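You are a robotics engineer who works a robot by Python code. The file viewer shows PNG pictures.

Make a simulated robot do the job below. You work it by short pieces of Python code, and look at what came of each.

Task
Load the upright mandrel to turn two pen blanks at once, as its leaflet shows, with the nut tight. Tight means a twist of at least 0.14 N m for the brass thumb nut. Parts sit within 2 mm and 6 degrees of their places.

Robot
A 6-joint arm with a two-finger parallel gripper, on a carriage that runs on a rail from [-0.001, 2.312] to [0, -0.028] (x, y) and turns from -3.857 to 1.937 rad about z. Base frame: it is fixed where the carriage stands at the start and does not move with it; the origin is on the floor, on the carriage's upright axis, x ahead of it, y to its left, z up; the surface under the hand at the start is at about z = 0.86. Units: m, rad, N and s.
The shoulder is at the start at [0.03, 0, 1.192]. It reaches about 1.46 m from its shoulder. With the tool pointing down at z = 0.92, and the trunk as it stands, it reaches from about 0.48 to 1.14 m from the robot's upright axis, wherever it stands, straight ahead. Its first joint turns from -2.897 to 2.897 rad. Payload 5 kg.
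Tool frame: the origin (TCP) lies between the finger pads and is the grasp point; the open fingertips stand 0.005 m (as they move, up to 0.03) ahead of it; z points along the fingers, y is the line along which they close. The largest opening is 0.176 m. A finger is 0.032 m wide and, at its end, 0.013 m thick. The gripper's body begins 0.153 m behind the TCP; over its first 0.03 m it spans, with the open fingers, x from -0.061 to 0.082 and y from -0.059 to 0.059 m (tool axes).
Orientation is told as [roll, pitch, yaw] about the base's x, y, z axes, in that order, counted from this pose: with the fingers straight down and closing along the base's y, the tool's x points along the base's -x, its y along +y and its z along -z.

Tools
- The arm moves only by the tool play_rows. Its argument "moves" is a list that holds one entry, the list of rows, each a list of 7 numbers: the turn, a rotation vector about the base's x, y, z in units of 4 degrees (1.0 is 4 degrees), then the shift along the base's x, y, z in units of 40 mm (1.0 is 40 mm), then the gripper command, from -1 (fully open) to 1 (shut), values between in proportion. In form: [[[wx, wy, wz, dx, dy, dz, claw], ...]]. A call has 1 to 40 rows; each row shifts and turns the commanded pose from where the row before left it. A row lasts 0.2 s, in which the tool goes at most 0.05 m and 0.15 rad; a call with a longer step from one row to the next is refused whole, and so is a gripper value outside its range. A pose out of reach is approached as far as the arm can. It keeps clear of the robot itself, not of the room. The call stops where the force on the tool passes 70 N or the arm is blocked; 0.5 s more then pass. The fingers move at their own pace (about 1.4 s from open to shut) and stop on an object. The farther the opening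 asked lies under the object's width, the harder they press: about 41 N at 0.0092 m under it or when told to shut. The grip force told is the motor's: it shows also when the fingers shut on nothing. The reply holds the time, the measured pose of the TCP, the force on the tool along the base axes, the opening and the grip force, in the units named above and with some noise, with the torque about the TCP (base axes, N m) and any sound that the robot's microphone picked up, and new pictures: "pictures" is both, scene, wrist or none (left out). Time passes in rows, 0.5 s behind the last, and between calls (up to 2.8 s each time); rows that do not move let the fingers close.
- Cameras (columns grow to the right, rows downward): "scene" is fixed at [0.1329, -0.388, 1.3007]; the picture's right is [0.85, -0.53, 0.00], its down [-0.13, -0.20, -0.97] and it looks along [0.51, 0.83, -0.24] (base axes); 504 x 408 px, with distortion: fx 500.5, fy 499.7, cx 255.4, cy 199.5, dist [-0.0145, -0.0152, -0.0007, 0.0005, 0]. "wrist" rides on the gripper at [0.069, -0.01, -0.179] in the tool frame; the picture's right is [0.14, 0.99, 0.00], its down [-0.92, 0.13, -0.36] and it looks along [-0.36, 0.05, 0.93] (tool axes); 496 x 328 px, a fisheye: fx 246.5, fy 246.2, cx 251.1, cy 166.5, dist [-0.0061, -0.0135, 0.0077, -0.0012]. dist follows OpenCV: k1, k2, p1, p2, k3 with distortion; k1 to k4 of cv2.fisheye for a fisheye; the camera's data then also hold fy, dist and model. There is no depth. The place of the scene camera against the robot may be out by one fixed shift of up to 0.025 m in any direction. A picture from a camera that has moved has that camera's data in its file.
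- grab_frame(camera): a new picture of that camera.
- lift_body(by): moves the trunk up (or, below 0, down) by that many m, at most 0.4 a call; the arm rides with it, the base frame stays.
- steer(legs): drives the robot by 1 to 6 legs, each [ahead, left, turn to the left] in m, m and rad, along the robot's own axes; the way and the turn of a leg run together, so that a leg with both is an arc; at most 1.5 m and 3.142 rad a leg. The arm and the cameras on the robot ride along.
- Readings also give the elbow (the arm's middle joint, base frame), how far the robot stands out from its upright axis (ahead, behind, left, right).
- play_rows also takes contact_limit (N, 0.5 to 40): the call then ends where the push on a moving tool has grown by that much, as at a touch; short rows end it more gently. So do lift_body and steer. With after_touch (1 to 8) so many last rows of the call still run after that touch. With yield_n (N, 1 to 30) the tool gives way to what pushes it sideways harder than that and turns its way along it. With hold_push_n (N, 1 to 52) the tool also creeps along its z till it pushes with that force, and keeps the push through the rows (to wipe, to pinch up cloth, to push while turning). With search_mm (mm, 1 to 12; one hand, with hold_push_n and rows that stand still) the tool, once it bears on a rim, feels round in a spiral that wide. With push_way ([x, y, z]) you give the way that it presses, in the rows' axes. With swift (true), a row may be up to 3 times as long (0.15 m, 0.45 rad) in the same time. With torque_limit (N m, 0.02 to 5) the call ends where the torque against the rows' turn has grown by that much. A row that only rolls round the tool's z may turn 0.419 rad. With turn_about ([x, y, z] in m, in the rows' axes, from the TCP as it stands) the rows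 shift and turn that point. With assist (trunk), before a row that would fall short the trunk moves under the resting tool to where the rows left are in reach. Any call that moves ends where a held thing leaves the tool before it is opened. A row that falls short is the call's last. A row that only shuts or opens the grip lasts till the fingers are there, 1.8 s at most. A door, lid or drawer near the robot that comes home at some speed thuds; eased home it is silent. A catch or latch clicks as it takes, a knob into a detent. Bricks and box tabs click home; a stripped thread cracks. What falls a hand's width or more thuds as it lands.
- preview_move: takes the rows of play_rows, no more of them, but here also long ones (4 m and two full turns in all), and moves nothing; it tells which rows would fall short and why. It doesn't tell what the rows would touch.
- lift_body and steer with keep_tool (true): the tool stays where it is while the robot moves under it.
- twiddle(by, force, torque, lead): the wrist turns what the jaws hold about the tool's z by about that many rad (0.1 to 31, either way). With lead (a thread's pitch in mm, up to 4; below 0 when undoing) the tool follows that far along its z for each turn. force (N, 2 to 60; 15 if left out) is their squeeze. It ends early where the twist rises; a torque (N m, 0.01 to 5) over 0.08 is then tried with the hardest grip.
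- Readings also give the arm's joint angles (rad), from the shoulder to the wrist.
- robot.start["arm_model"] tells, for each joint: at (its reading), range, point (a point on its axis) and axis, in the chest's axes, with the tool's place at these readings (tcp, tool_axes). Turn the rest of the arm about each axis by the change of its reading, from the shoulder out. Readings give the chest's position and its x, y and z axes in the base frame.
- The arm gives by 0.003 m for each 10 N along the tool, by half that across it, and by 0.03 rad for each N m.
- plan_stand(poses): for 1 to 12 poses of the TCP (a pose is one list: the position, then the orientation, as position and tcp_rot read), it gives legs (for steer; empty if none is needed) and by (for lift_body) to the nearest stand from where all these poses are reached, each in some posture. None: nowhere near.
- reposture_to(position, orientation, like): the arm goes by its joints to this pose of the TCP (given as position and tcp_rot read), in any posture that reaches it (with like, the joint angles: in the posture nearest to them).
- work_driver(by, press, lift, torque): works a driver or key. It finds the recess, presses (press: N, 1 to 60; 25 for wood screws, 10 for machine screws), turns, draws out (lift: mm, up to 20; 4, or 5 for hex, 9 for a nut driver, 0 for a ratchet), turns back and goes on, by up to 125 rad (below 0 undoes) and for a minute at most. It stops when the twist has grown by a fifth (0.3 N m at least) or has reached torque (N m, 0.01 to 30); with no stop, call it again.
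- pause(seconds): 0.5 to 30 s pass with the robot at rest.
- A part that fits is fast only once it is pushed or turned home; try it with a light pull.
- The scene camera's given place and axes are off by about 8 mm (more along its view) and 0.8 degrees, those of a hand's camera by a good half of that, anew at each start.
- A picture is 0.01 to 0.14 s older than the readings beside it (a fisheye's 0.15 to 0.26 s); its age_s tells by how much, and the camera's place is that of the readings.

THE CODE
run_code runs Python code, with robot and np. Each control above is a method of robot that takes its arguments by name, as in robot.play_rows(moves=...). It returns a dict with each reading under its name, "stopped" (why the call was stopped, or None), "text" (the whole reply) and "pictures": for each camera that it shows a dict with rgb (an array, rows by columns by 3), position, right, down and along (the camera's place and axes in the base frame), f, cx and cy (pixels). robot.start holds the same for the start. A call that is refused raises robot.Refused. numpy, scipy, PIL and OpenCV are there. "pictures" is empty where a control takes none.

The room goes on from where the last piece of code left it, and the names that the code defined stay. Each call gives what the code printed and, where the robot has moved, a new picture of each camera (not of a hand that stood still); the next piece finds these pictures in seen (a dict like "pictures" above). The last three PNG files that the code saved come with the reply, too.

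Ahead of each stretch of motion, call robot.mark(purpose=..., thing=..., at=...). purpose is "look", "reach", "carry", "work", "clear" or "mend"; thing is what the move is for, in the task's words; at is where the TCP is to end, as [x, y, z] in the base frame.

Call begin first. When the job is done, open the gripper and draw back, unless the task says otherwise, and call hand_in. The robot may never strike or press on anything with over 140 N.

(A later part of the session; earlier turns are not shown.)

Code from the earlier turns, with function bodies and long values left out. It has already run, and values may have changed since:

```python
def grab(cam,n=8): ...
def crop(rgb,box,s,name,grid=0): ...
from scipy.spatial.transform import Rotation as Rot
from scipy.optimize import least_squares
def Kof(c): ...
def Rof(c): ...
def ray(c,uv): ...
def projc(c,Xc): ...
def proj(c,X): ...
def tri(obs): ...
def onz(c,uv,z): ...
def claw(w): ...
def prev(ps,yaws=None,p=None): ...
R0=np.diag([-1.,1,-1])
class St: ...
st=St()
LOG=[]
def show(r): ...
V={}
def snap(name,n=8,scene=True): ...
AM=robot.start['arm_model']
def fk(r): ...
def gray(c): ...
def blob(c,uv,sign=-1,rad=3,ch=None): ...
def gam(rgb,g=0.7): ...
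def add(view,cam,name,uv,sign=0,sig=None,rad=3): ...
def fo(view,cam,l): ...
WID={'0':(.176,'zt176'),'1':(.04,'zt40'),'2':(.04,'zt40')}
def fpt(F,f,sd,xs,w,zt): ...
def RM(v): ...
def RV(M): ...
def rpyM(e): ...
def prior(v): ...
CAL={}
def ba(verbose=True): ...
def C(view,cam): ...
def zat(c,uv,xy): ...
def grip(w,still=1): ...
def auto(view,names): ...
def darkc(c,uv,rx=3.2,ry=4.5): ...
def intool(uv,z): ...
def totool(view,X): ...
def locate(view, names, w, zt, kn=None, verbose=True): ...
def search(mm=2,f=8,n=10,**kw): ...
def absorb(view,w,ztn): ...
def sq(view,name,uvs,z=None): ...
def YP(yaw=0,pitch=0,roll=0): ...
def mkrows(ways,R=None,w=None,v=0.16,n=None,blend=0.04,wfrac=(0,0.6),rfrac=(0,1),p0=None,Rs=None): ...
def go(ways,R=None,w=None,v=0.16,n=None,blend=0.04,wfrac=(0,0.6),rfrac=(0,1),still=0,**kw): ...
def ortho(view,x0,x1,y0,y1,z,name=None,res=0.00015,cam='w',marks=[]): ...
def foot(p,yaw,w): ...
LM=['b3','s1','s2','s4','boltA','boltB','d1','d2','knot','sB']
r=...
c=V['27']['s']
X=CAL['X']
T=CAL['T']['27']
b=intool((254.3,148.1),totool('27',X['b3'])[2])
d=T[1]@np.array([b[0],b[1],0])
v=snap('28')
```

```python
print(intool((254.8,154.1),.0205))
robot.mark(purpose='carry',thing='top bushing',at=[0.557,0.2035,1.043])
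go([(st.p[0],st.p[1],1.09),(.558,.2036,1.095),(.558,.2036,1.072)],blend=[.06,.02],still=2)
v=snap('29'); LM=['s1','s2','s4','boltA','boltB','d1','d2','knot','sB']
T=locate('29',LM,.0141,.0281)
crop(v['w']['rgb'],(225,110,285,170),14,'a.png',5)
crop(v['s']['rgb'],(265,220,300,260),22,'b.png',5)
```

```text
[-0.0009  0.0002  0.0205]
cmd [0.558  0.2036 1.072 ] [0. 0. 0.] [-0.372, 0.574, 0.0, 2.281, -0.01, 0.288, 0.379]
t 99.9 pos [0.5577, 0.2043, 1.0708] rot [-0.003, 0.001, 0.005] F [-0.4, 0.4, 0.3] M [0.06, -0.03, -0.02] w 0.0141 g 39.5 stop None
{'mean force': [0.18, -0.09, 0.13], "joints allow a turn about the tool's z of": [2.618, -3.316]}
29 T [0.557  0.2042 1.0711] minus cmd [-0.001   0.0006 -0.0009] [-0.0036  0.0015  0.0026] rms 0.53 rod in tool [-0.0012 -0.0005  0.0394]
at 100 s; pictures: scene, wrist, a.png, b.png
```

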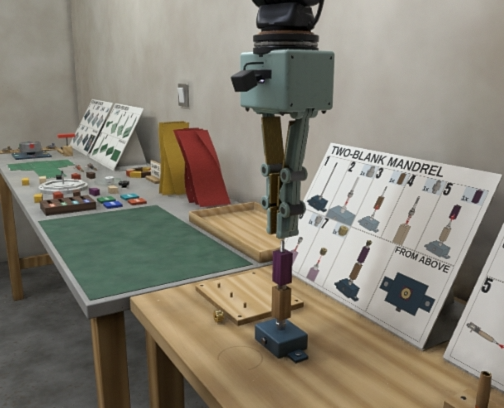

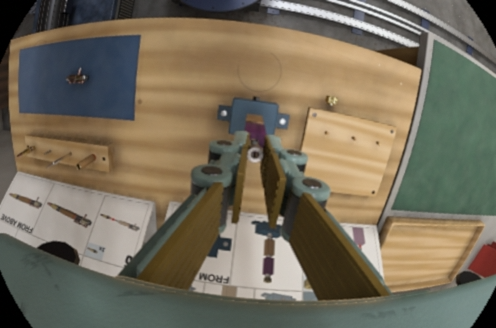

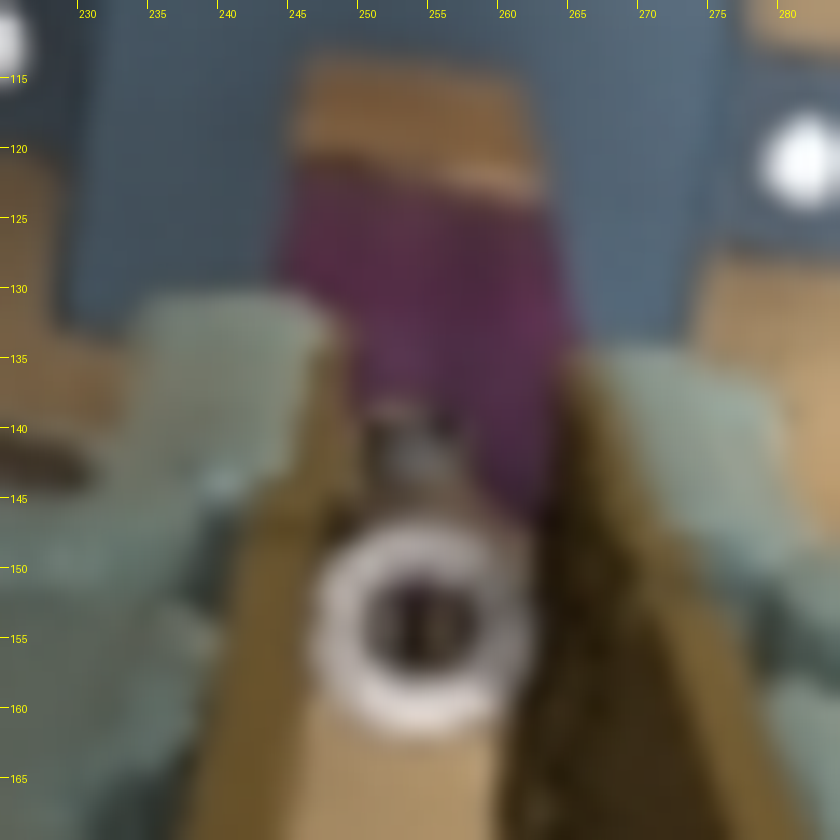

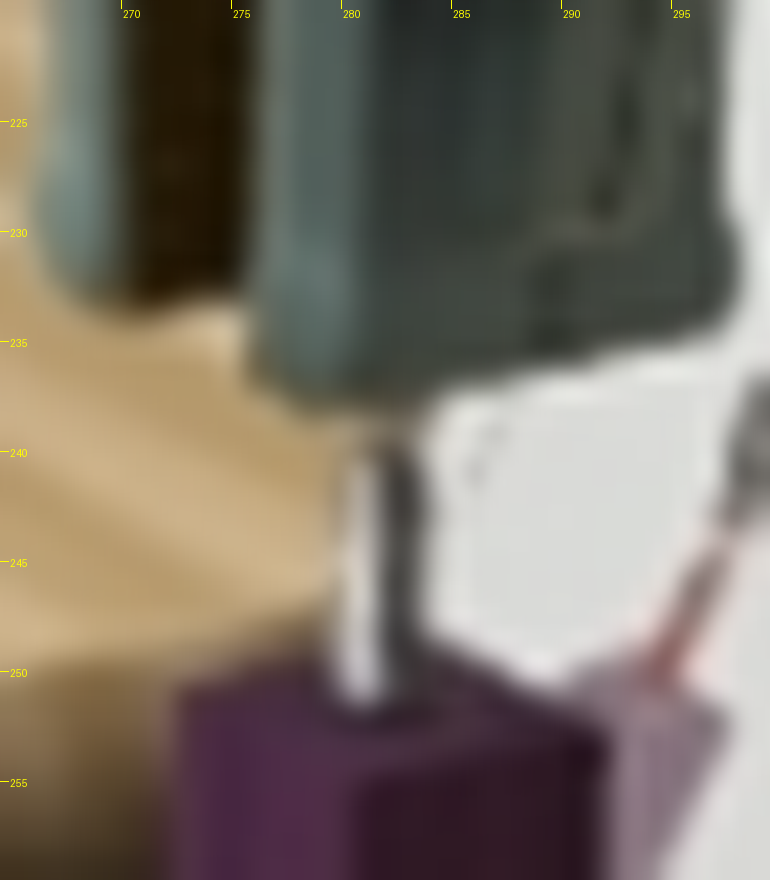

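```python
sq('29','purple',[(245.3,120.3),(263,124.2)],.9645); sq('29','brown',[(246,112.8),(261.7,114.8)],.9065)
sq('27','purple',[(26.3,164.3),(48,169),(57.3,204.8),(34,197.5)],1.0145)
st.R=Rot.from_euler('xyz',[-.001,0.0,.002])
r=go([(.5579,.2031,1.0705),(.5579,.2031,1.041)],R=YP(0),n=11,blend=0.0005,contact_limit=6)
v=snap('30'); T=locate('30',LM,.0141,.0281)
crop(v['w']['rgb'],(225,110,285,180),12,'a.png',5)
crop(v['s']['rgb'],(250,220,315,335),9,'b.png',5)
```

```text
29 purple len 0.0213 ang 85.6
29 brown len 0.0222 ang 0.9
27 purple len 0.0196 ang 0.5
27 purple len 0.0207 ang 4.6
27 purple len 0.0208 ang 0.1
cmd [0.5579 0.2031 1.045 ] [-0.0001 -0.      0.0003] [-0.37, 0.62, 0.0, 2.29, -0.01, 0.234, 0.379]
t 102.6 pos [0.5577, 0.2041, 1.045] rot [-0.003, 0.001, 0.003] F [0.1, 0.1, 0.4] M [0.03, -0.04, -0.02] w 0.0141 g 40.1 stop stopped in row 11: the force on the tool changed by as much as was asked; the commanded pose now lies on the row's line, as far along as the tool got
{"joints allow a turn about the tool's z of": [2.618, -3.316], 'stopped in row 11': "the force on the tool changed by as much as was asked; the commanded pose now lies on the row's line, as far along as the tool got"}
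30 T [0.5572 0.2036 1.0437] minus cmd [-0.0007  0.0005 -0.0013] [-0.0029  0.001   0.0012] rms 0.49 rod in tool [-0.0009 -0.      0.0119]
at 103 s; pictures: scene, wrist, a.png, b.png
```

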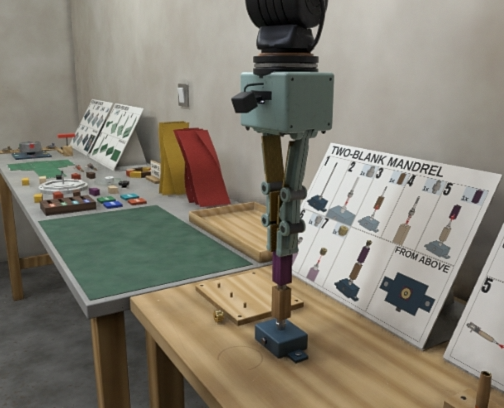

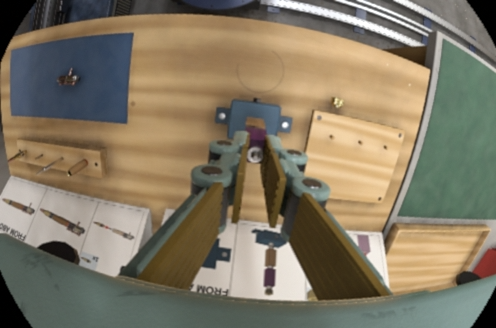

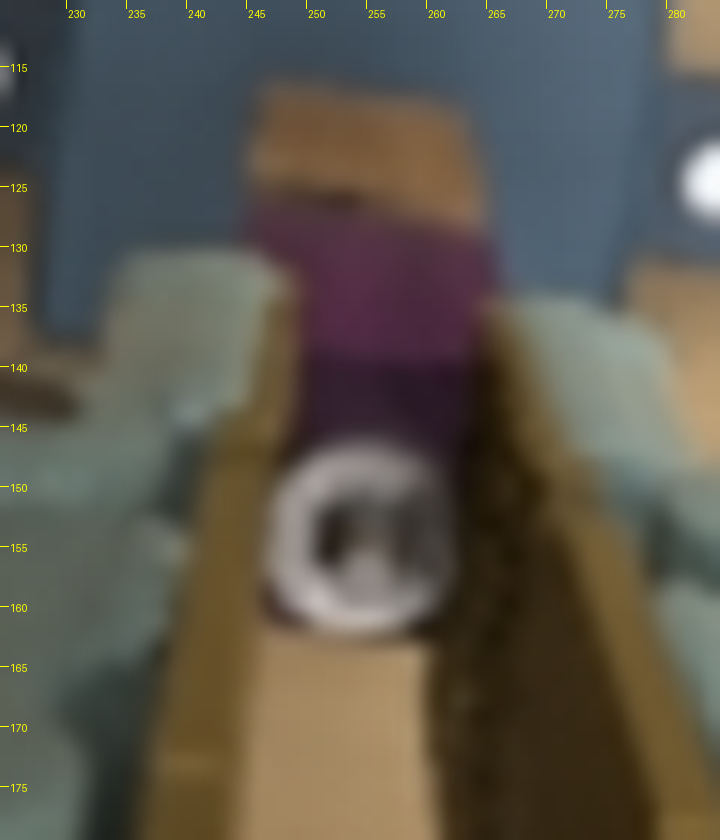

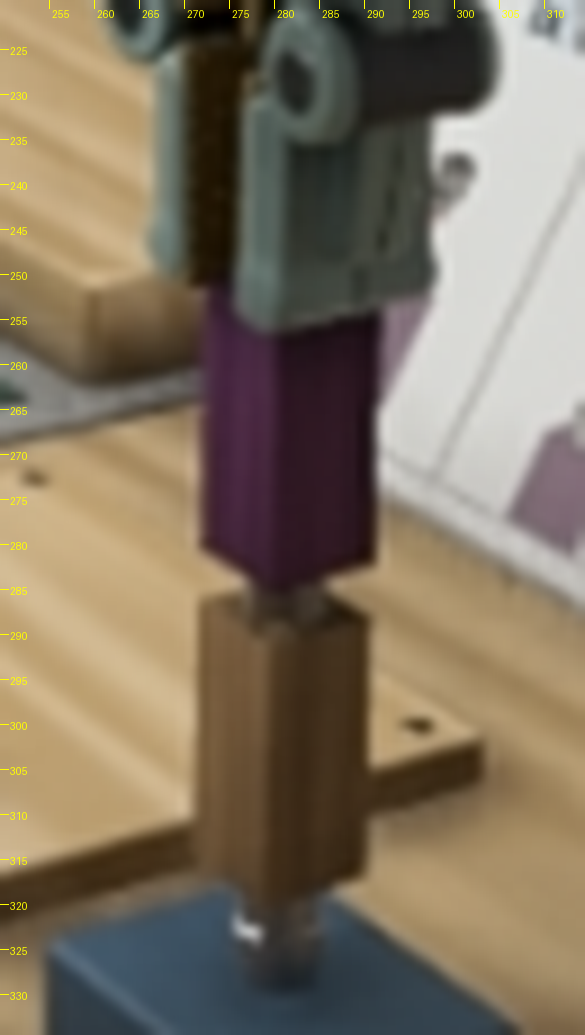

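```python
N=np.array([.5085,.323,.868])
def nutpose(al,u0=0.0,yaw=0,zc=.8597):
    R=YP(yaw,-al); M=R.as_matrix()@R0
    return np.array([N[0]+u0,N[1],zc])-M@np.array([.016,0,.029]),R
def pv(seq):
    p,R=st.p,st.R; rows=[]
    for q,Rq in seq:
        q=np.array(q); rows.append([*map(float,np.degrees((Rq*R.inv()).as_rotvec())/4),*map(float,(q-p)/.04),0.5]); p,R=q,Rq
    return robot.preview_move(moves=[rows])['text']
print((YP(0,-45).as_matrix()@R0).T)
for al in [20,30,45,60,70,80,90]:
    p,R=nutpose(al); print(al,p,pv([((.558,.2035,1.08),YP(0)),((.5,.323,1.03),YP(0)),(p+[0,0,.05],R),(p,R)]))
    print('   ',robot.plan_stand(poses=[[*map(float,p),*map(float,R.as_euler('xyz'))],[.558,.2035,1.09,0,0,0]])['text'].replace('\n',' '))
```

```text
[[-0.7071  0.     -0.7071]
 [ 0.      1.      0.    ]
 [ 0.7071  0.     -0.7071]]
20 [0.5136 0.323  0.8924] would fall short: row 3, 4 (row 3: the arm can't take that pose from this posture; short by 0.066 m and 0.244 rad; another posture of the arm reaches the last pose; with assist the robot looks for a place from which the rows are in reach)
    legs: [] by: 0.0
30 [0.5079 0.323  0.8928] would fall short: row 3, 4 (row 3: the arm can't take that pose from this posture; short by 0.074 m and 0.436 rad; another posture of the arm reaches the last pose; with assist the robot looks for a place from which the rows are in reach)
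    legs: [] by: 0.0
45 [0.4993 0.323  0.8915] would fall short: row 3, 4 (row 3: the arm can't take that pose from this posture; short by 0.079 m and 0.698 rad; another posture of the arm reaches the last pose; with assist the robot looks for a place from which the rows are in reach)
    legs: [] by: 0.0
60 [0.4914 0.323  0.8881] would fall short: row 3, 4 (row 3: the arm can't take that pose from this posture; short by 0.083 m and 0.925 rad; another posture of the arm reaches the last pose; with assist the robot looks for a place from which the rows are in reach)
    legs: [] by: 0.0
70 [0.4867 0.323  0.8847] would fall short: row 3, 4 (row 3: the arm can't take that pose from this posture; short by 0.09 m and 1.134 rad; another posture of the arm reaches the last pose; with assist the robot looks for a place from which the rows are in reach)
    legs: [] by: 0.0
80 [0.4827 0.323  0.8805] would fall short: row 3, 4 (row 3: the arm can't take that pose from this posture; short by 0.095 m and 1.309 rad; another posture of the arm reaches the last pose; with assist the robot looks for a place from which the rows are in reach)
    legs: [] by: 0.0
90 [0.4795 0.323  0.8757] would fall short: row 3, 4 (row 3: the arm can't take that pose from this posture; short by 0.098 m and 1.449 rad; another posture of the arm reaches the last pose; with assist the robot looks for a place from which the rows are in reach)
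    legs: [] by: 0.0
at 103 s; pictures: scene, wrist
```

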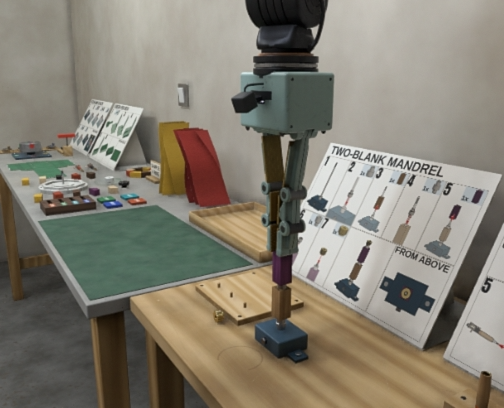

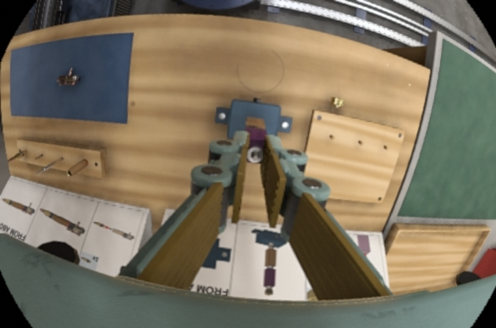

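```python
CH=np.array([-.0009,-.0008,1.3221]); JI=[0,1,3,4,5,6]; RNG=np.array(AM['range'])
def fkq(q,ch=CH):
    R=np.eye(3); t=np.zeros(3); P=[]
    for i in range(7):
        a=np.array(AM['axis'][i]); p=np.array(AM['point'][i]); P.append(ch+R@p+t)
        if np.linalg.norm(a)<.5: continue
        Ri=RM(a/np.linalg.norm(a)*(q[i]-AM['at'][i])); t=t+R@(p-Ri@p); R=R@Ri
    return ch+R@np.array(AM['tcp'])+t,R@np.array(AM['tool_axes']).T,np.array(P)
def ik(p,R,q0,ch=CH):
    M=R.as_matrix()@R0; q=np.array(q0,float)
    def f(x):
        q[JI]=x; a,b,_=fkq(q,ch); return np.r_[a-p,.3*RV(b@M.T)]
    s=least_squares(f,q[JI].copy()); q[JI]=s.x
    return q,np.linalg.norm(s.fun),bool(np.all(q>=RNG[:,0]-1e-9)&np.all(q<=RNG[:,1]+1e-9))
q=np.array([-.6,.85,0,2.3,.5,-.3,0.])
for al in [10,20,30,45,60,70,80,85,90]:
    p,R=nutpose(al); q,e,ok=ik(p,R,q); P=fkq(q)[2]; print(al,q,round(e,4),ok,'elbow',P[3],'j5',P[4],'wrist',P[5])
crop(V['23']['w']['rgb'],(0,0,300,200),4,'a.png',20)
c=C('23','w'); print([onz(c,u,.1).round(2) for u in [(100,81),(140,65),(162,10)]])
```

```text
10 [-0.6429  0.8982  0.      2.3302  0.4351 -0.2495  0.2122] 0.0 True elbow [0.4582 0.3206 1.6916] j5 [0.4836 0.3397 1.5376] wrist [0.4614 0.323  1.219 ]
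20 [-0.7181  0.9293  0.      2.4246  0.4637 -0.5271  0.2793] 0.0 True elbow [0.4413 0.3594 1.6747] j5 [0.4505 0.3674 1.518 ] wrist [0.3998 0.323  1.2054]
30 [-0.8035  0.9941  0.      2.4977  0.5236 -0.8033  0.3503] 0.0 True elbow [0.4241 0.4088 1.6385] j5 [0.4176 0.4021 1.4816] wrist [0.3414 0.323  1.1812]
45 [-0.9435  1.1433  0.      2.5536  0.668  -1.1788  0.48  ] 0.0 True elbow [0.387  0.4929 1.5505] j5 [0.3628 0.4596 1.3988] wrist [0.2639 0.323  1.127 ]
60 [-1.0779  1.3187  0.      2.5332  0.8753 -1.4587  0.6164] 0.0 True elbow [0.332  0.5633 1.4405] j5 [0.3017 0.5068 1.297 ] wrist [0.203  0.323  1.0546]
70 [-1.1505  1.4312  0.      2.4793  1.0315 -1.5916  0.688 ] 0.0 True elbow [0.2941 0.5922 1.3679] j5 [0.2646 0.5261 1.2284] wrist [0.1738 0.323  0.9986]
80 [-1.2005  1.5346  0.      2.3994  1.184  -1.703   0.7337] 0.0 True elbow [0.2646 0.6059 1.3006] j5 [0.2372 0.5354 1.1629] wrist [0.1548 0.323  0.9384]
85 [-1.2154  1.5827  0.      2.3518  1.2548 -1.7576  0.7473] 0.0 True elbow [0.2549 0.6076 1.2694] j5 [0.2286 0.5367 1.1316] wrist [0.1493 0.323  0.9072]
90 [-1.2229  1.6285  0.      2.3     1.3201 -1.8146  0.7561] 0.0 True elbow [0.2493 0.6064 1.2397] j5 [0.2237 0.536  1.1015] wrist [0.1465 0.323  0.8757]
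[array([ 0.18, -0.21,  0.1 ]), array([0.21, 0.01, 0.1 ]), array([0.03, 0.2 , 0.1 ])]
at 103 s; pictures: a.png
```

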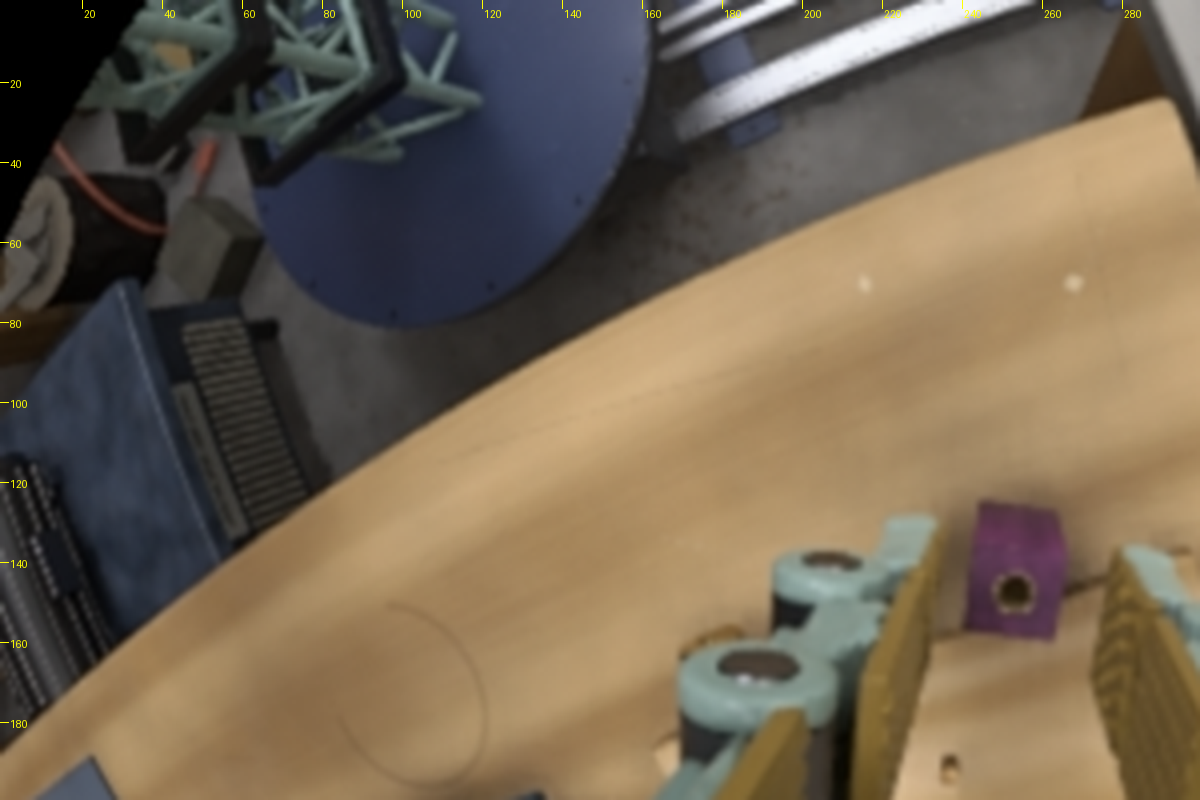

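```python
from scipy.interpolate import BSpline
c=C('2','w'); print('table edge',[onz(c,u,.858).round(4) for u in [(140,65.5),(250,72),(401,106.5)]])
def plan(qa,qb,pen,nc=7,n=60):
    kn=np.r_[0,0,0,np.linspace(0,1,nc-2),1,1,1]; s=np.linspace(0,1,n)
    B=BSpline(kn,np.eye(nc),3)(s); g=np.array([kn[i+1:i+4].mean() for i in range(nc)])
    def Q(x):
        Cc=qa+np.outer(g,qb-qa); Cc[1:-1][:,JI]+=x.reshape(nc-2,6); return B@Cc
    def f(x):
        q=Q(x); F=[fkq(a) for a in q]; P=np.array([a[0] for a in F])
        o=[np.diff(P,axis=0).ravel()*12,np.diff(q,axis=0).ravel()*1.0,np.diff(q,2,axis=0).ravel()*8,np.diff(P,2,axis=0).ravel()*40,np.maximum(q[:,3]-2.52,0)*5,
           q[:,4]*np.exp(-(np.minimum(q[:,5],0)/.15)**2)*1.5,np.concatenate([pen(a,si) for a,si in zip(F,s)])]
        return np.concatenate(o)
    return Q(least_squares(f,np.zeros((nc-2)*6),max_nfev=30).x)
def rows_from(P,Rs,n,c0,c1,wfrac=(0,.5),wr=.25):
    # resample a dense pose path into n rows with a smooth start and stop
    P=np.array(P); Rs=Rot.concatenate(Rs); d=np.hypot(np.linalg.norm(np.diff(P,axis=0),axis=1),wr*(Rs[1:]*Rs[:-1].inv()).magnitude())
    s=np.r_[0,np.cumsum(d+1e-9)]; u=np.linspace(0,1,n+1); vv=np.clip(np.minimum(np.arange(n)+.5,n-.5-np.arange(n))/3.5,0,1); f=np.r_[0,np.cumsum(vv)]; f=np.clip(f/f[-1]*s[-1],0,s[-1])
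    from scipy.spatial.transform import Slerp
    Q=np.array([np.interp(f,s,P[:,k]) for k in range(3)]).T; RR=Slerp(s,Rs)(f); rows=[]
    for i in range(n):
        g=np.clip((u[i+1]-wfrac[0])/(wfrac[1]-wfrac[0]),0,1)
        rows.append([*map(float,np.degrees((RR[i+1]*RR[i].inv()).as_rotvec())/4),*map(float,(Q[i+1]-Q[i])/.04),float(c0+(c1-c0)*g)])
    return rows
RN=YP(-1.5,-90); PG=np.array([.516-.029,.3235,.8775]); PH=PG+[0,0,.075]
pA=np.array([.5579,.2031,1.072])
qa,_,_=ik(pA,YP(0),st.r['joint angles']); qb,e,ok=ik(PH,RN,q); print(qa,qb,e,ok)
def pen(a,s):
    p,R,_=a; tip=p+R@[0,0,.03]; d=np.hypot(*(tip[:2]-[.558,.2036]))
    zmin=1.042+.015*min(d/.015,1)-max(d-.06,0)*2
    return np.array([max(zmin-tip[2],0)*40,max(PH[2]-p[2],0)*20,max(p[0]-.58,0)*20])
Qp=plan(qa,qb,pen)
for a in Qp[::4]: p,R,J=fkq(a); print(a.round(2),p.round(3),R[:,2].round(2),J[5].round(2))
P=[st.p]+[fkq(a)[0] for a in Qp]; Rs=[st.R]+[Rot.from_matrix(fkq(a)[1]@R0.T) for a in Qp]
rowsN=rows_from(P,Rs,22,claw(.022),claw(.036),(0,.3)); A=np.array(rowsN); print(np.linalg.norm(A[:,:3],axis=1).max()*4,np.linalg.norm(A[:,3:6],axis=1).max()*.04)
print(robot.preview_move(moves=[rowsN+[[0,0,0,0,0,-.075/.04,.5]]])['text'])
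```

```text
table edge [array([0.4089, 0.1258, 0.858 ]), array([0.4065, 0.2726, 0.858 ]), array([0.4089, 0.4929, 0.858 ])]
[-0.368   0.5734  0.      2.2805 -0.0001  0.2876  0.368 ] [-1.2117  1.5027  0.      2.4093  1.3275 -1.8004  0.7423] 1.4205359607607453e-09 True
[-0.37  0.57  0.    2.28 -0.    0.29  0.37] [0.558 0.203 1.072] [ 0.  0. -1.] [0.56 0.2  1.4 ]
[-0.4   0.53  0.    2.34 -0.01  0.15  0.39] [0.56  0.224 1.088] [ 0.11  0.05 -0.99] [0.52 0.21 1.42]
[-0.43  0.52  0.    2.39  0.    0.01  0.42] [0.562 0.245 1.089] [ 0.2   0.09 -0.98] [0.5  0.21 1.41]
[-0.46  0.54  0.    2.43  0.03 -0.13  0.44] [0.563 0.265 1.08 ] [ 0.26  0.13 -0.96] [0.48 0.22 1.4 ]
[-0.5   0.58  0.    2.46  0.09 -0.25  0.47] [0.563 0.282 1.068] [ 0.32  0.15 -0.94] [0.46 0.23 1.38]
[-0.54  0.61  0.    2.48  0.19 -0.36  0.49] [0.563 0.294 1.054] [ 0.37  0.15 -0.92] [0.44 0.25 1.36]
[-0.59  0.66  0.    2.5   0.3  -0.47  0.52] [0.562 0.301 1.039] [ 0.42  0.12 -0.9 ] [0.42 0.26 1.34]
[-0.65  0.71  0.    2.51  0.43 -0.58  0.55] [0.561 0.307 1.023] [ 0.48  0.08 -0.87] [0.4  0.28 1.31]
[-0.73  0.77  0.    2.52  0.57 -0.71  0.57] [0.558 0.312 1.008] [ 0.56  0.02 -0.83] [0.37 0.3  1.28]
[-0.81  0.85  0.    2.52  0.7  -0.85  0.6 ] [0.553 0.318 0.995] [ 0.64 -0.03 -0.77] [0.34 0.33 1.25]
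[-0.91  0.93  0.    2.52  0.83 -1.01  0.62] [0.546 0.322 0.984] [ 0.73 -0.09 -0.68] [0.31 0.35 1.21]
[-1.    1.03  0.    2.51  0.95 -1.17  0.65] [0.537 0.324 0.976] [ 0.81 -0.13 -0.57] [0.27 0.37 1.17]
[-1.08  1.15  0.    2.5   1.06 -1.33  0.67] [0.525 0.324 0.969] [ 0.89 -0.14 -0.44] [0.23 0.37 1.12]
[-1.14  1.27  0.    2.48  1.16 -1.49  0.7 ] [0.512 0.324 0.963] [ 0.95 -0.12 -0.29] [0.2  0.37 1.06]
[-1.19  1.4   0.    2.44  1.26 -1.66  0.72] [0.498 0.324 0.957] [ 0.99 -0.08 -0.13] [0.17 0.35 1.  ]
6.752984520635962 0.02237825379705613
every row is in reach
at 103 s; pictures: scene, wrist
```

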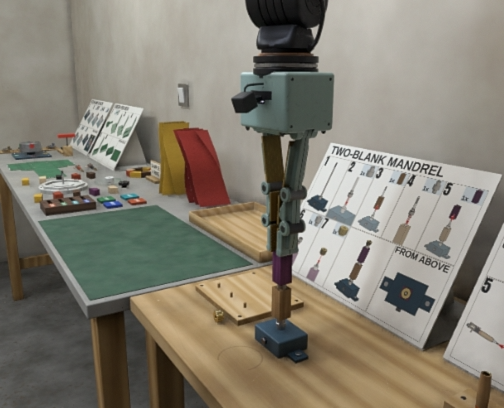

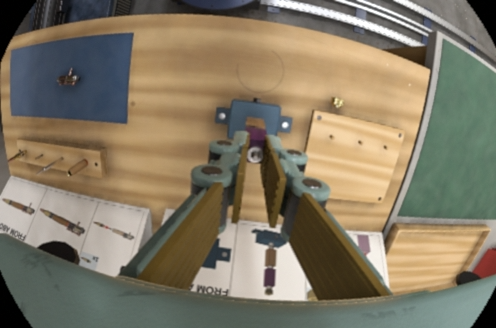

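```python
pA=np.array([.5579,.2031,1.082]); qa,_,_=ik(pA,YP(0),qa); Qp=plan(qa,qb,pen)
P=[st.p]+[fkq(a)[0] for a in Qp]; Rs=[st.R]+[Rot.from_matrix(fkq(a)[1]@R0.T) for a in Qp]
HB=np.array([[x,y,z] for x in (-.065,.11) for y in (-.06,.06) for z in (-.15,-.25)]+[[x,y,z] for x in (-.017,.017) for y in (-.05,-.02,0,.02,.05) for z in (.03,-.02,-.08)])
m1=m2=9
for a in Qp:
    p,R,_=fkq(a); W=p+HB@R.T
    m1=min(m1,np.hypot(np.maximum(.407-W[:,0],0),np.maximum(W[:,2]-.88,0)).min()); m2=min(m2,np.hypot(np.maximum(np.hypot(W[:,0]-.558,W[:,1]-.2036)-.016,0),np.maximum(W[:,2]-1.032,0)).min())
print('clear',m1,m2)
def play(rows,p,R,**kw):
    t=robot.preview_move(moves=[rows])['text']
    if not t.startswith('every'): raise RuntimeError(t)
    r=robot.play_rows(moves=[rows],**kw); st.r=r; st.p=np.array(p); st.R=R; st.c=rows[-1][6]; LOG.append((st.p.copy(),0,r)); print('cmd',st.p,r['joint angles']); show(r); return r
assert m1>.02 and m2>.012
robot.mark(purpose='clear',thing='top bushing',at=[0.558,0.203,1.082])
grip(0.022,still=0)
robot.mark(purpose='reach',thing='brass thumb nut',at=[float(a) for a in PG])
rowsN=rows_from(P,Rs,24,claw(.022),claw(.036),(0,.3)); rowsN+=[[0,0,0,0,0,0,claw(.036)]]
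play(rowsN,PH,RN)
v=snap('31'); T=prior(v); print(T[0],RV(T[1]@(RN.as_matrix()@R0).T))
crop(v['w']['rgb'],(0,0,496,328),3,'a.png',20)
crop(v['s']['rgb'],(100,210,315,360),6,'b.png',10)
```

```text
clear 0.05550000030780311 0.009062095887108794
Traceback (most recent call last):
  File "code51", line 14, in <module>
    assert m1>.02 and m2>.012
           ^^^^^^^^^^^^^^^^^^
AssertionError
at 103 s; pictures: none, as the robot has not moved
```

```python
def dstack(W): return np.hypot(np.maximum(np.hypot(W[:,0]-.558,W[:,1]-.2036)-.016,0),np.maximum(W[:,2]-1.032,0)).min()
def pen(a,s):
    p,R,_=a; return np.array([max(.02-dstack(p+HB@R.T),0)*60,max(PH[2]-p[2],0)*20,max(p[0]-.58,0)*20])
Qp=plan(qa,qb,pen)
P=[st.p]+[fkq(a)[0] for a in Qp]; Rs=[st.R]+[Rot.from_matrix(fkq(a)[1]@R0.T) for a in Qp]
m1=m2=9
for a in Qp:
    p,R,_=fkq(a); W=p+HB@R.T
    m1=min(m1,np.hypot(np.maximum(.407-W[:,0],0),np.maximum(W[:,2]-.88,0)).min()); m2=min(m2,dstack(W))
print('clear',m1,m2)
assert m1>.02 and m2>.012
robot.mark(purpose='clear',thing='top bushing',at=[0.558,0.203,1.082])
grip(0.022,still=0)
robot.mark(purpose='reach',thing='brass thumb nut',at=[float(a) for a in PG])
rowsN=rows_from(P,Rs,24,claw(.022),claw(.036),(0,.3)); rowsN+=[[0,0,0,0,0,0,claw(.036)]]
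play(rowsN,PH,RN)
v=snap('31'); T=prior(v); print(T[0],RV(T[1]@(RN.as_matrix()@R0).T))
crop(v['w']['rgb'],(0,0,496,328),3,'a.png',20)
crop(v['s']['rgb'],(100,210,315,360),6,'b.png',10)
```

```text
clear 0.0358208855323523 0.019198856253634138
t 103.2 pos [0.5578, 0.2042, 1.0448] rot [-0.003, 0.001, 0.003] F [-0.4, 1.0, 0.1] M [-0.01, 0.08, 0.02] w 0.022 g 0.0 stop None
{'mean force': [0.52, -0.23, 0.89], "joints allow a turn about the tool's z of": [2.618, -3.316]}
cmd [0.487  0.3235 0.9525] [-1.216, 1.506, 0.0, 2.41, 1.332, -1.798, 0.745]
t 108.4 pos [0.4844, 0.3238, 0.9502] rot [-1.284, -1.567, 1.261] F [-0.8, 0.0, 0.6] M [0.03, 0.02, -0.01] w 0.0357 g 0.1 stop None
{"joints allow a turn about the tool's z of": [2.269, -3.665]}
[0.4852 0.3237 0.951 ] [-0.0029  0.0007  0.0014]
at 108 s; pictures: scene, wrist, a.png, b.png
```

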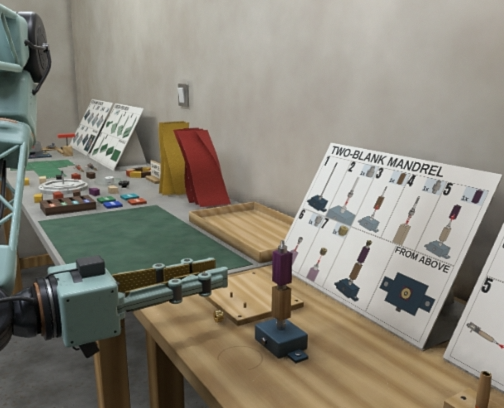

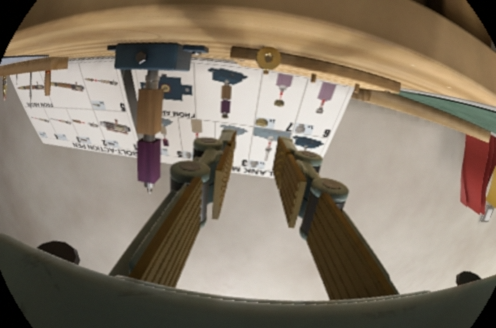

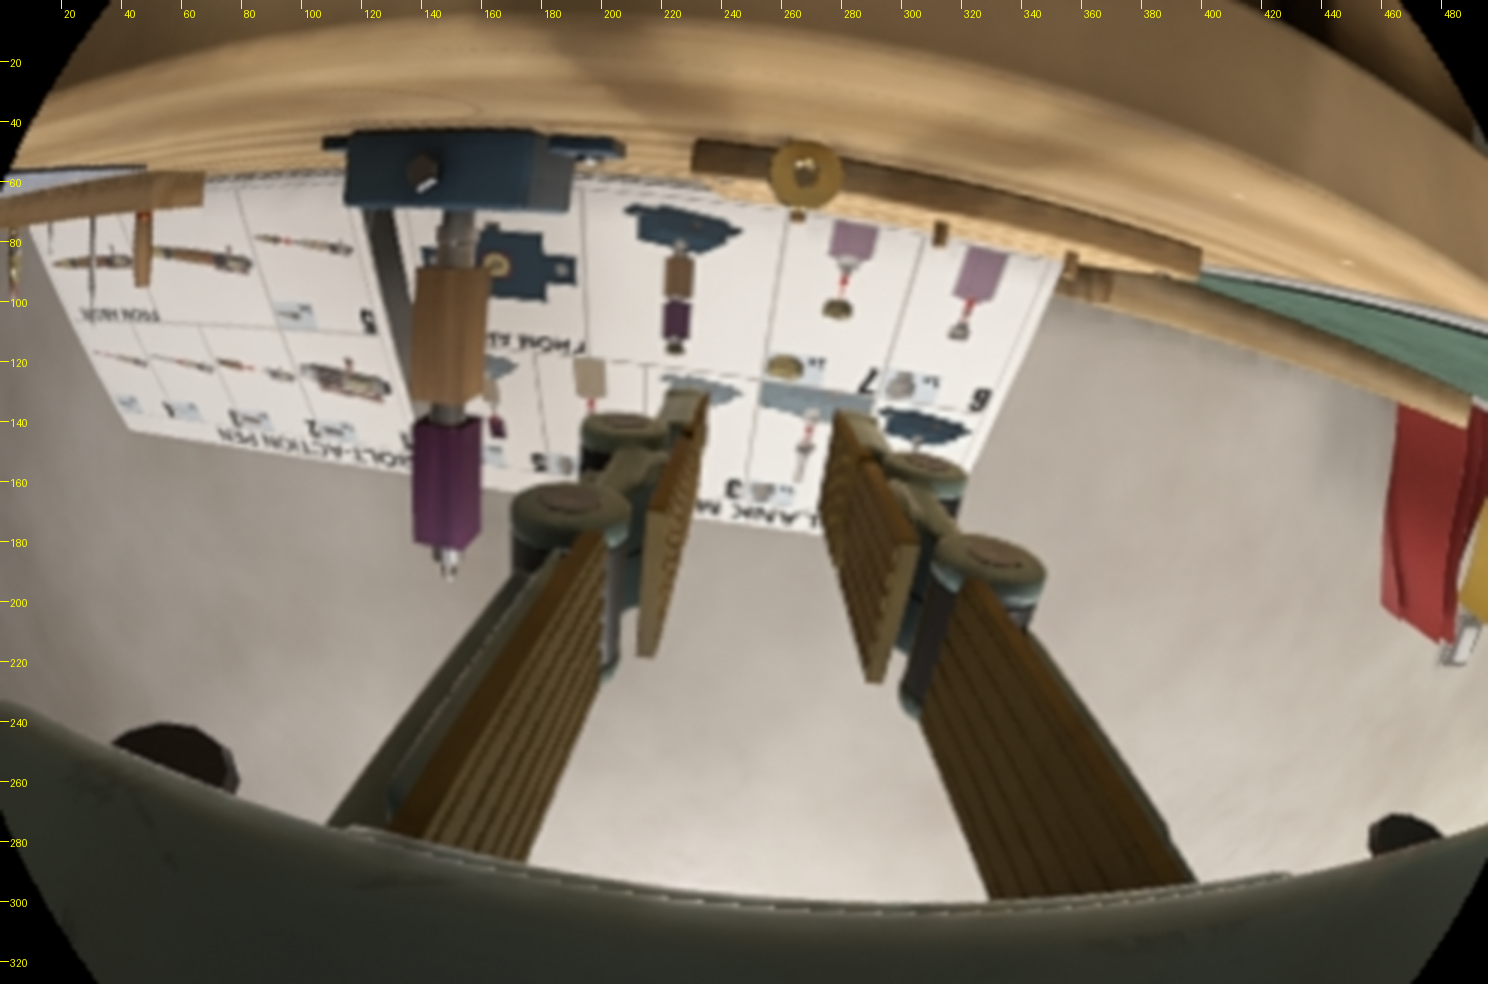

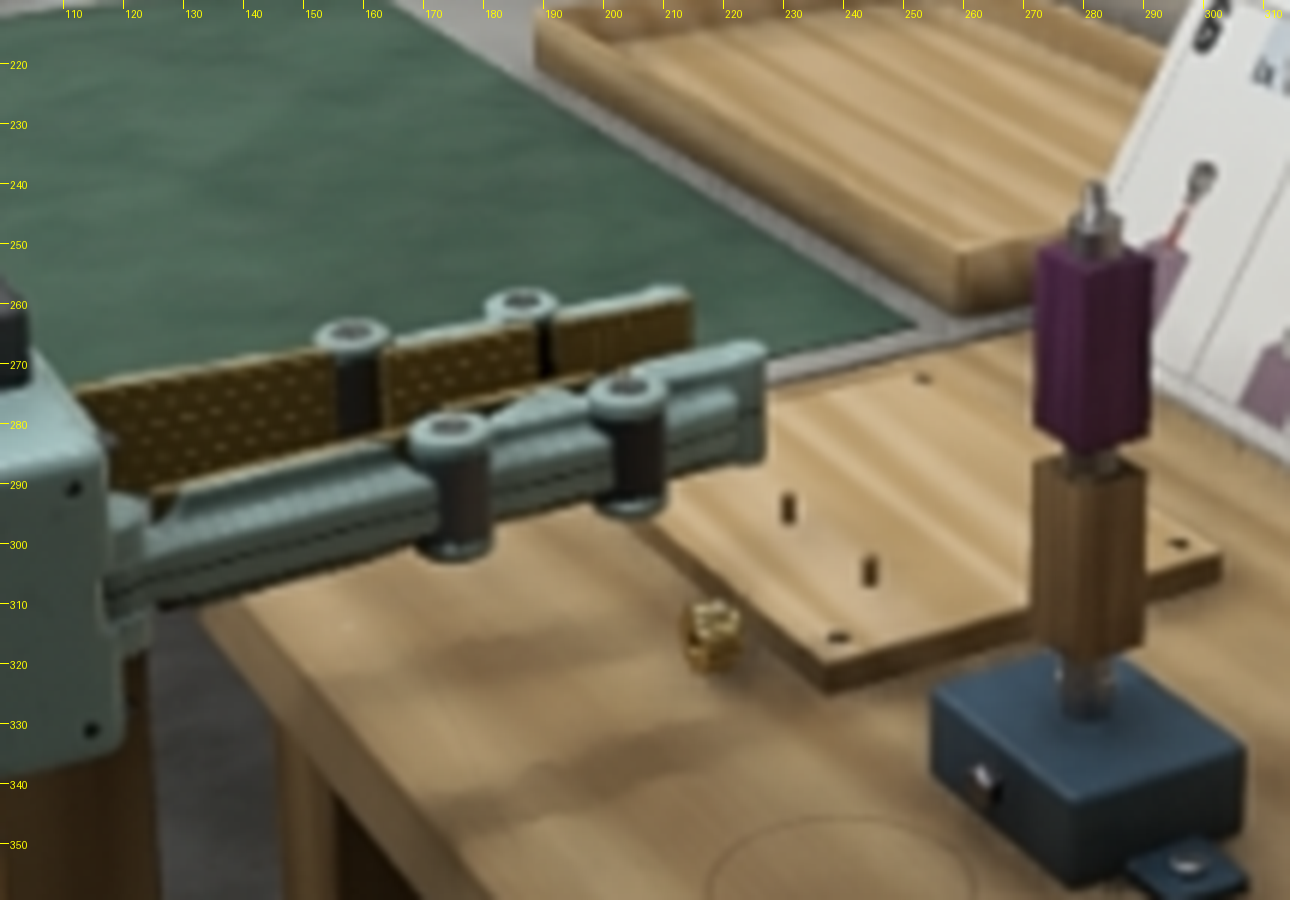

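```python
v=V['31']; c=C('31','w'); cs=C('31','s'); T=prior(v)
crop(v['w']['rgb'],(248,38,288,78),22,'a.png',5)
im=crop(v['w']['rgb'],(120,55,180,200),8,'b.png'); im.rotate(180).save('b.png')
print('nut face pred',proj(c,[.5037,.323,.868]),'rod',proj(c,X['rod']))
F=CAL['F']
for f,sd,u in [('K1',-1,(204,273.7)),('K2',-1,(174.3,280.4)),('K1',1,(186.3,259.4)),('K2',1,(158,264.6))]:
    k=np.array(fpt(F,f,sd,1,.0357,.0295))*[-1,1,1]; print(f,sd,proj(cs,T[0]+T[1]@k),u)
print(zat(c,(268.2,57.6),(.5037,.323)))
```

```text
nut face pred [270.0689  54.5065] rod [148.782  188.2065]
K1 -1 [204.7298 272.9961] (204, 273.7)
K2 -1 [175.1908 279.4557] (174.3, 280.4)
K1 1 [187.1187 258.7975] (186.3, 259.4)
K2 1 [158.703  263.8875] (158, 264.6)
[0.5037 0.3219 0.8707]
at 108 s; pictures: a.png, b.png
```

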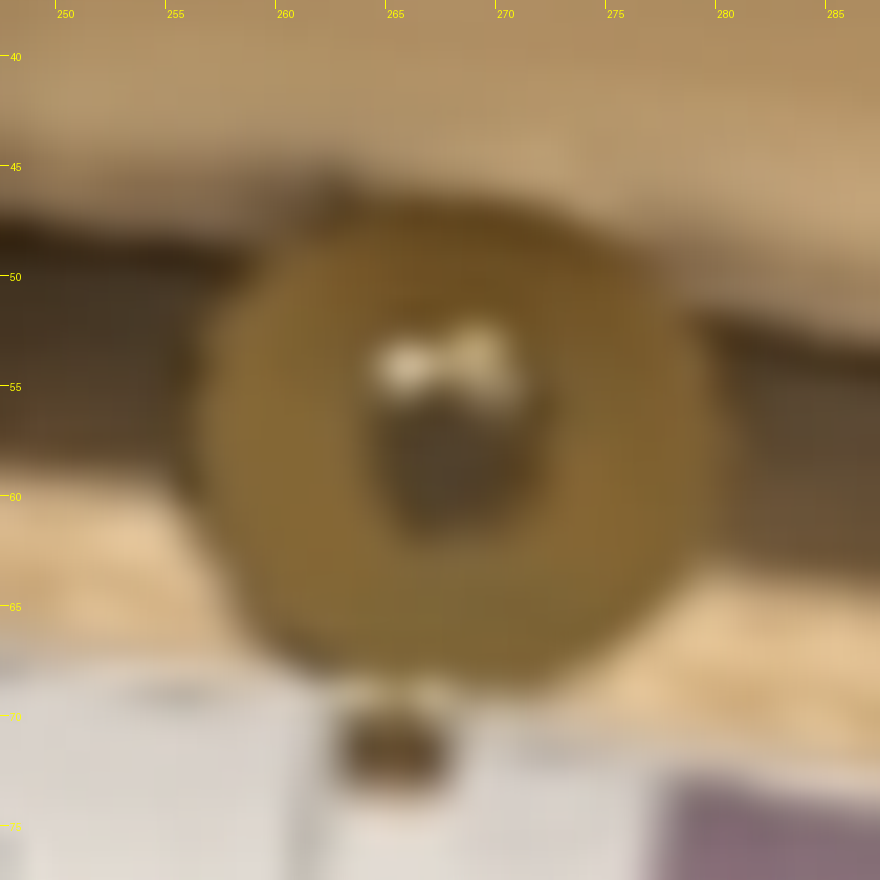

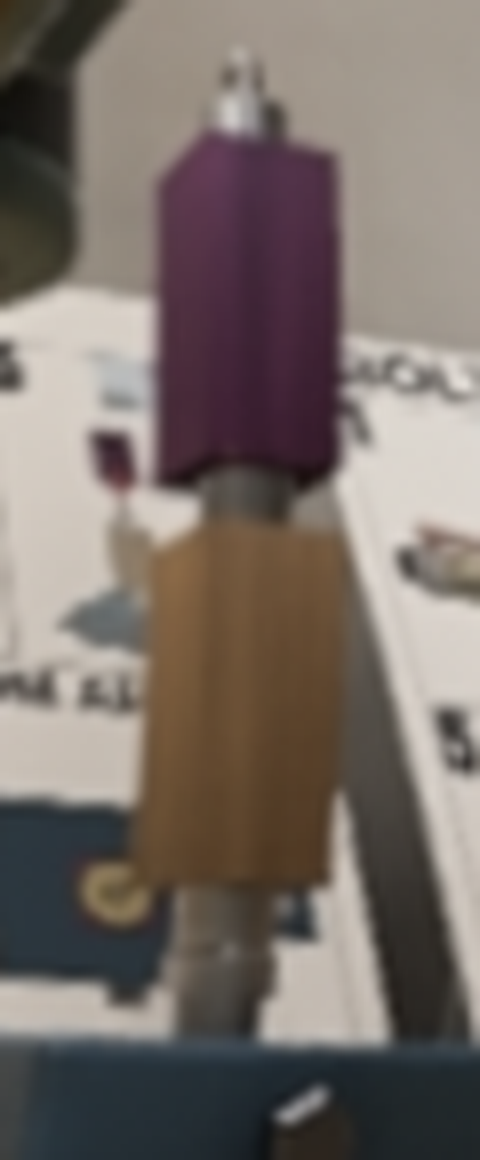

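```python
crop(V['31']['w']['rgb'],(220,35,470,105),5,'a.png',10)
crop(V['31']['w']['rgb'],(132,165,167,200),20,'b.png',5)
c1=tri([(C('27','w'),(223.7,104)),(C('3','w'),(249.3,194)),(C('0','s'),(237.7,320.3))]); print(c1)
p3=tri([(C('0','s'),(244.5,302.3)),(C('31','w'),(265.5,73.7))]); print(p3)
for n,P_ in [('c1',c1[0]),('d1',X['d1']),('d2',X['d2']),('rod',X['rod']),('collar',X['collar'])]: print(n,proj(c,P_))
```

```text
(array([0.5292, 0.2895, 0.8684]), [array([-0.3727,  0.1344]), array([0.1462, 0.4197]), array([-0.3007,  0.1704])])
(array([0.5621, 0.3229, 0.8818]), [array([-0.2742, -1.0357]), array([-0.667 , -1.6784])])
c1 [230.808   52.0562]
d1 [414.5702  63.7944]
d2 [450.3612  86.5106]
rod [148.782  188.2065]
collar [150.989   76.4699]
at 108 s; pictures: a.png, b.png
```

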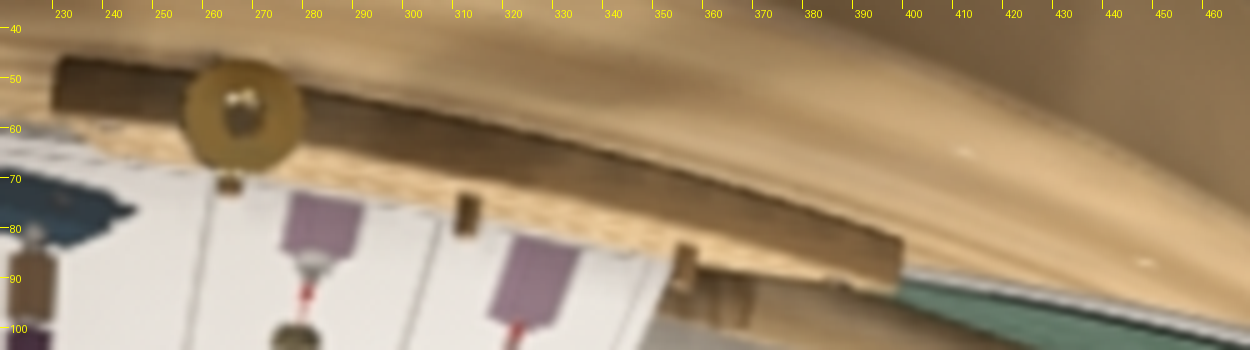

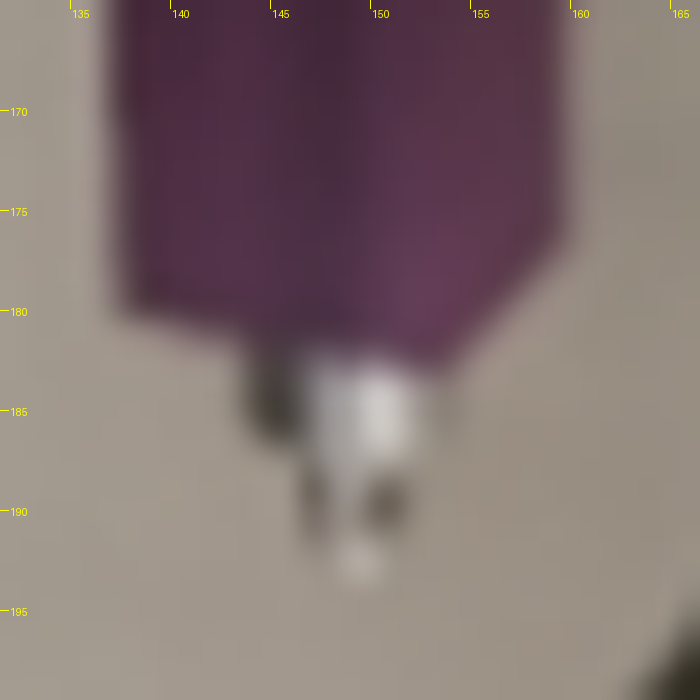

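```python
def pose_fit(view,wob,sob,sp=.002,sr=.006):
    v=V[view]; pr=prior(v); he=CAL['he']; cs=C(view,'s')
    def res(x):
        p,R=pr[0]+x[:3],RM(x[3:])@pr[1]; o=[x[:3]/sp,x[3:]/sr]
        for P_,u,s in wob: o.append((projc(v['w'],((np.array(P_)-p-R@he[0])@(R@he[1]))[None])[0]-u)/s)
        for k,u,s in sob: o.append((proj(cs,p+R@k)-u)/s)
        return np.concatenate(o)
    s=least_squares(res,np.zeros(6),x_scale=.001); print('d',s.x,'res',s.fun[6:].round(1))
    T=(pr[0]+s.x[:3],RM(s.x[3:])@pr[1]); CAL['T'][view]=T; v['T']=T; return T
KB=lambda f,sd,w=.0357:np.array(fpt(CAL['F'],f,sd,1,w,.0295))*[-1,1,1]
T=pose_fit('31',[((.5288,.2892,.8695),(229.7,56.5),.7),(X['d1'],(412.4,64.9),.8),(X['d2'],(448.6,86.8),.8),(X['rod'],(149.4,192.8),.8),((.5037,.323,.868),(268.1,57.7),.6)],
 [(KB(f,sd),u,.4) for f,sd,u in [('K1',-1,(204,273.7)),('K2',-1,(174.3,280.4)),('K1',1,(186.3,259.4)),('K2',1,(158,264.6))]])
print(T[0],T[0]-st.p,RV(T[1]@(RN.as_matrix()@R0).T)); print(T[1].T)
print('nut in tool',totool('31',zat(C('31','w'),(268.1,57.7),(.5037,.323))))
```

```text
d [-0.001   0.0003 -0.002   0.0063  0.0092 -0.002 ] res [-0.7 -0.5 -1.2 -0.  -0.7  0.3 -0.1 -2.8  0.8 -0.9  0.4  1.5  0.7  0.2  1.   0.9  0.6 -0.1]
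[0.4842 0.324  0.949 ] [-0.0028  0.0005 -0.0035] [ 0.0034  0.0099 -0.0006]
[[-0.0099  0.0034 -0.9999]
 [ 0.0268  0.9996  0.0031]
 [ 0.9996 -0.0268 -0.01  ]]
nut in tool [ 0.0803 -0.0011  0.0204]
at 108 s; pictures: none, as the robot has not moved
```

```python
import warnings; warnings.filterwarnings('ignore')
d=T[1]@np.array([.0803-.0095,-.0011,.0204-.0165]); tgt=st.p+d; print(tgt)
RN2=Rot.from_rotvec([-.002,-.005,0])*RN
go([tgt+[0,0,.012]],R=RN2,v=0.1)
r=go([tgt],n=4,contact_limit=4,still=1)
v=snap('32')
crop(v['s']['rgb'],(140,285,250,360),11,'b.png',10)
```

```text
[0.4902 0.3225 0.8817]
cmd [0.4902 0.3225 0.8937] [-2.7873 -1.5654  2.7611] [-1.206, 1.597, 0.0, 2.307, 1.328, -1.806, 0.733]
t 109.6 pos [0.4888, 0.3235, 0.8915] rot [-2.94, -1.562, 2.913] F [0.4, 0.8, -0.9] M [0.03, -0.06, 0.0] w 0.0357 g 0.1 stop None
{"joints allow a turn about the tool's z of": [2.269, -3.665]}
cmd [0.4902 0.3225 0.8817] [-2.7873 -1.5654  2.7611] [-1.204, 1.613, 0.0, 2.29, 1.326, -1.808, 0.731]
t 110.8 pos [0.491, 0.3228, 0.8798] rot [-2.947, -1.564, 2.919] F [0.5, -0.1, 0.3] M [0.03, 0.02, -0.01] w 0.0357 g 0.2 stop None
{"joints allow a turn about the tool's z of": [2.269, -3.665]}
at 111 s; pictures: scene, wrist, b.png
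```

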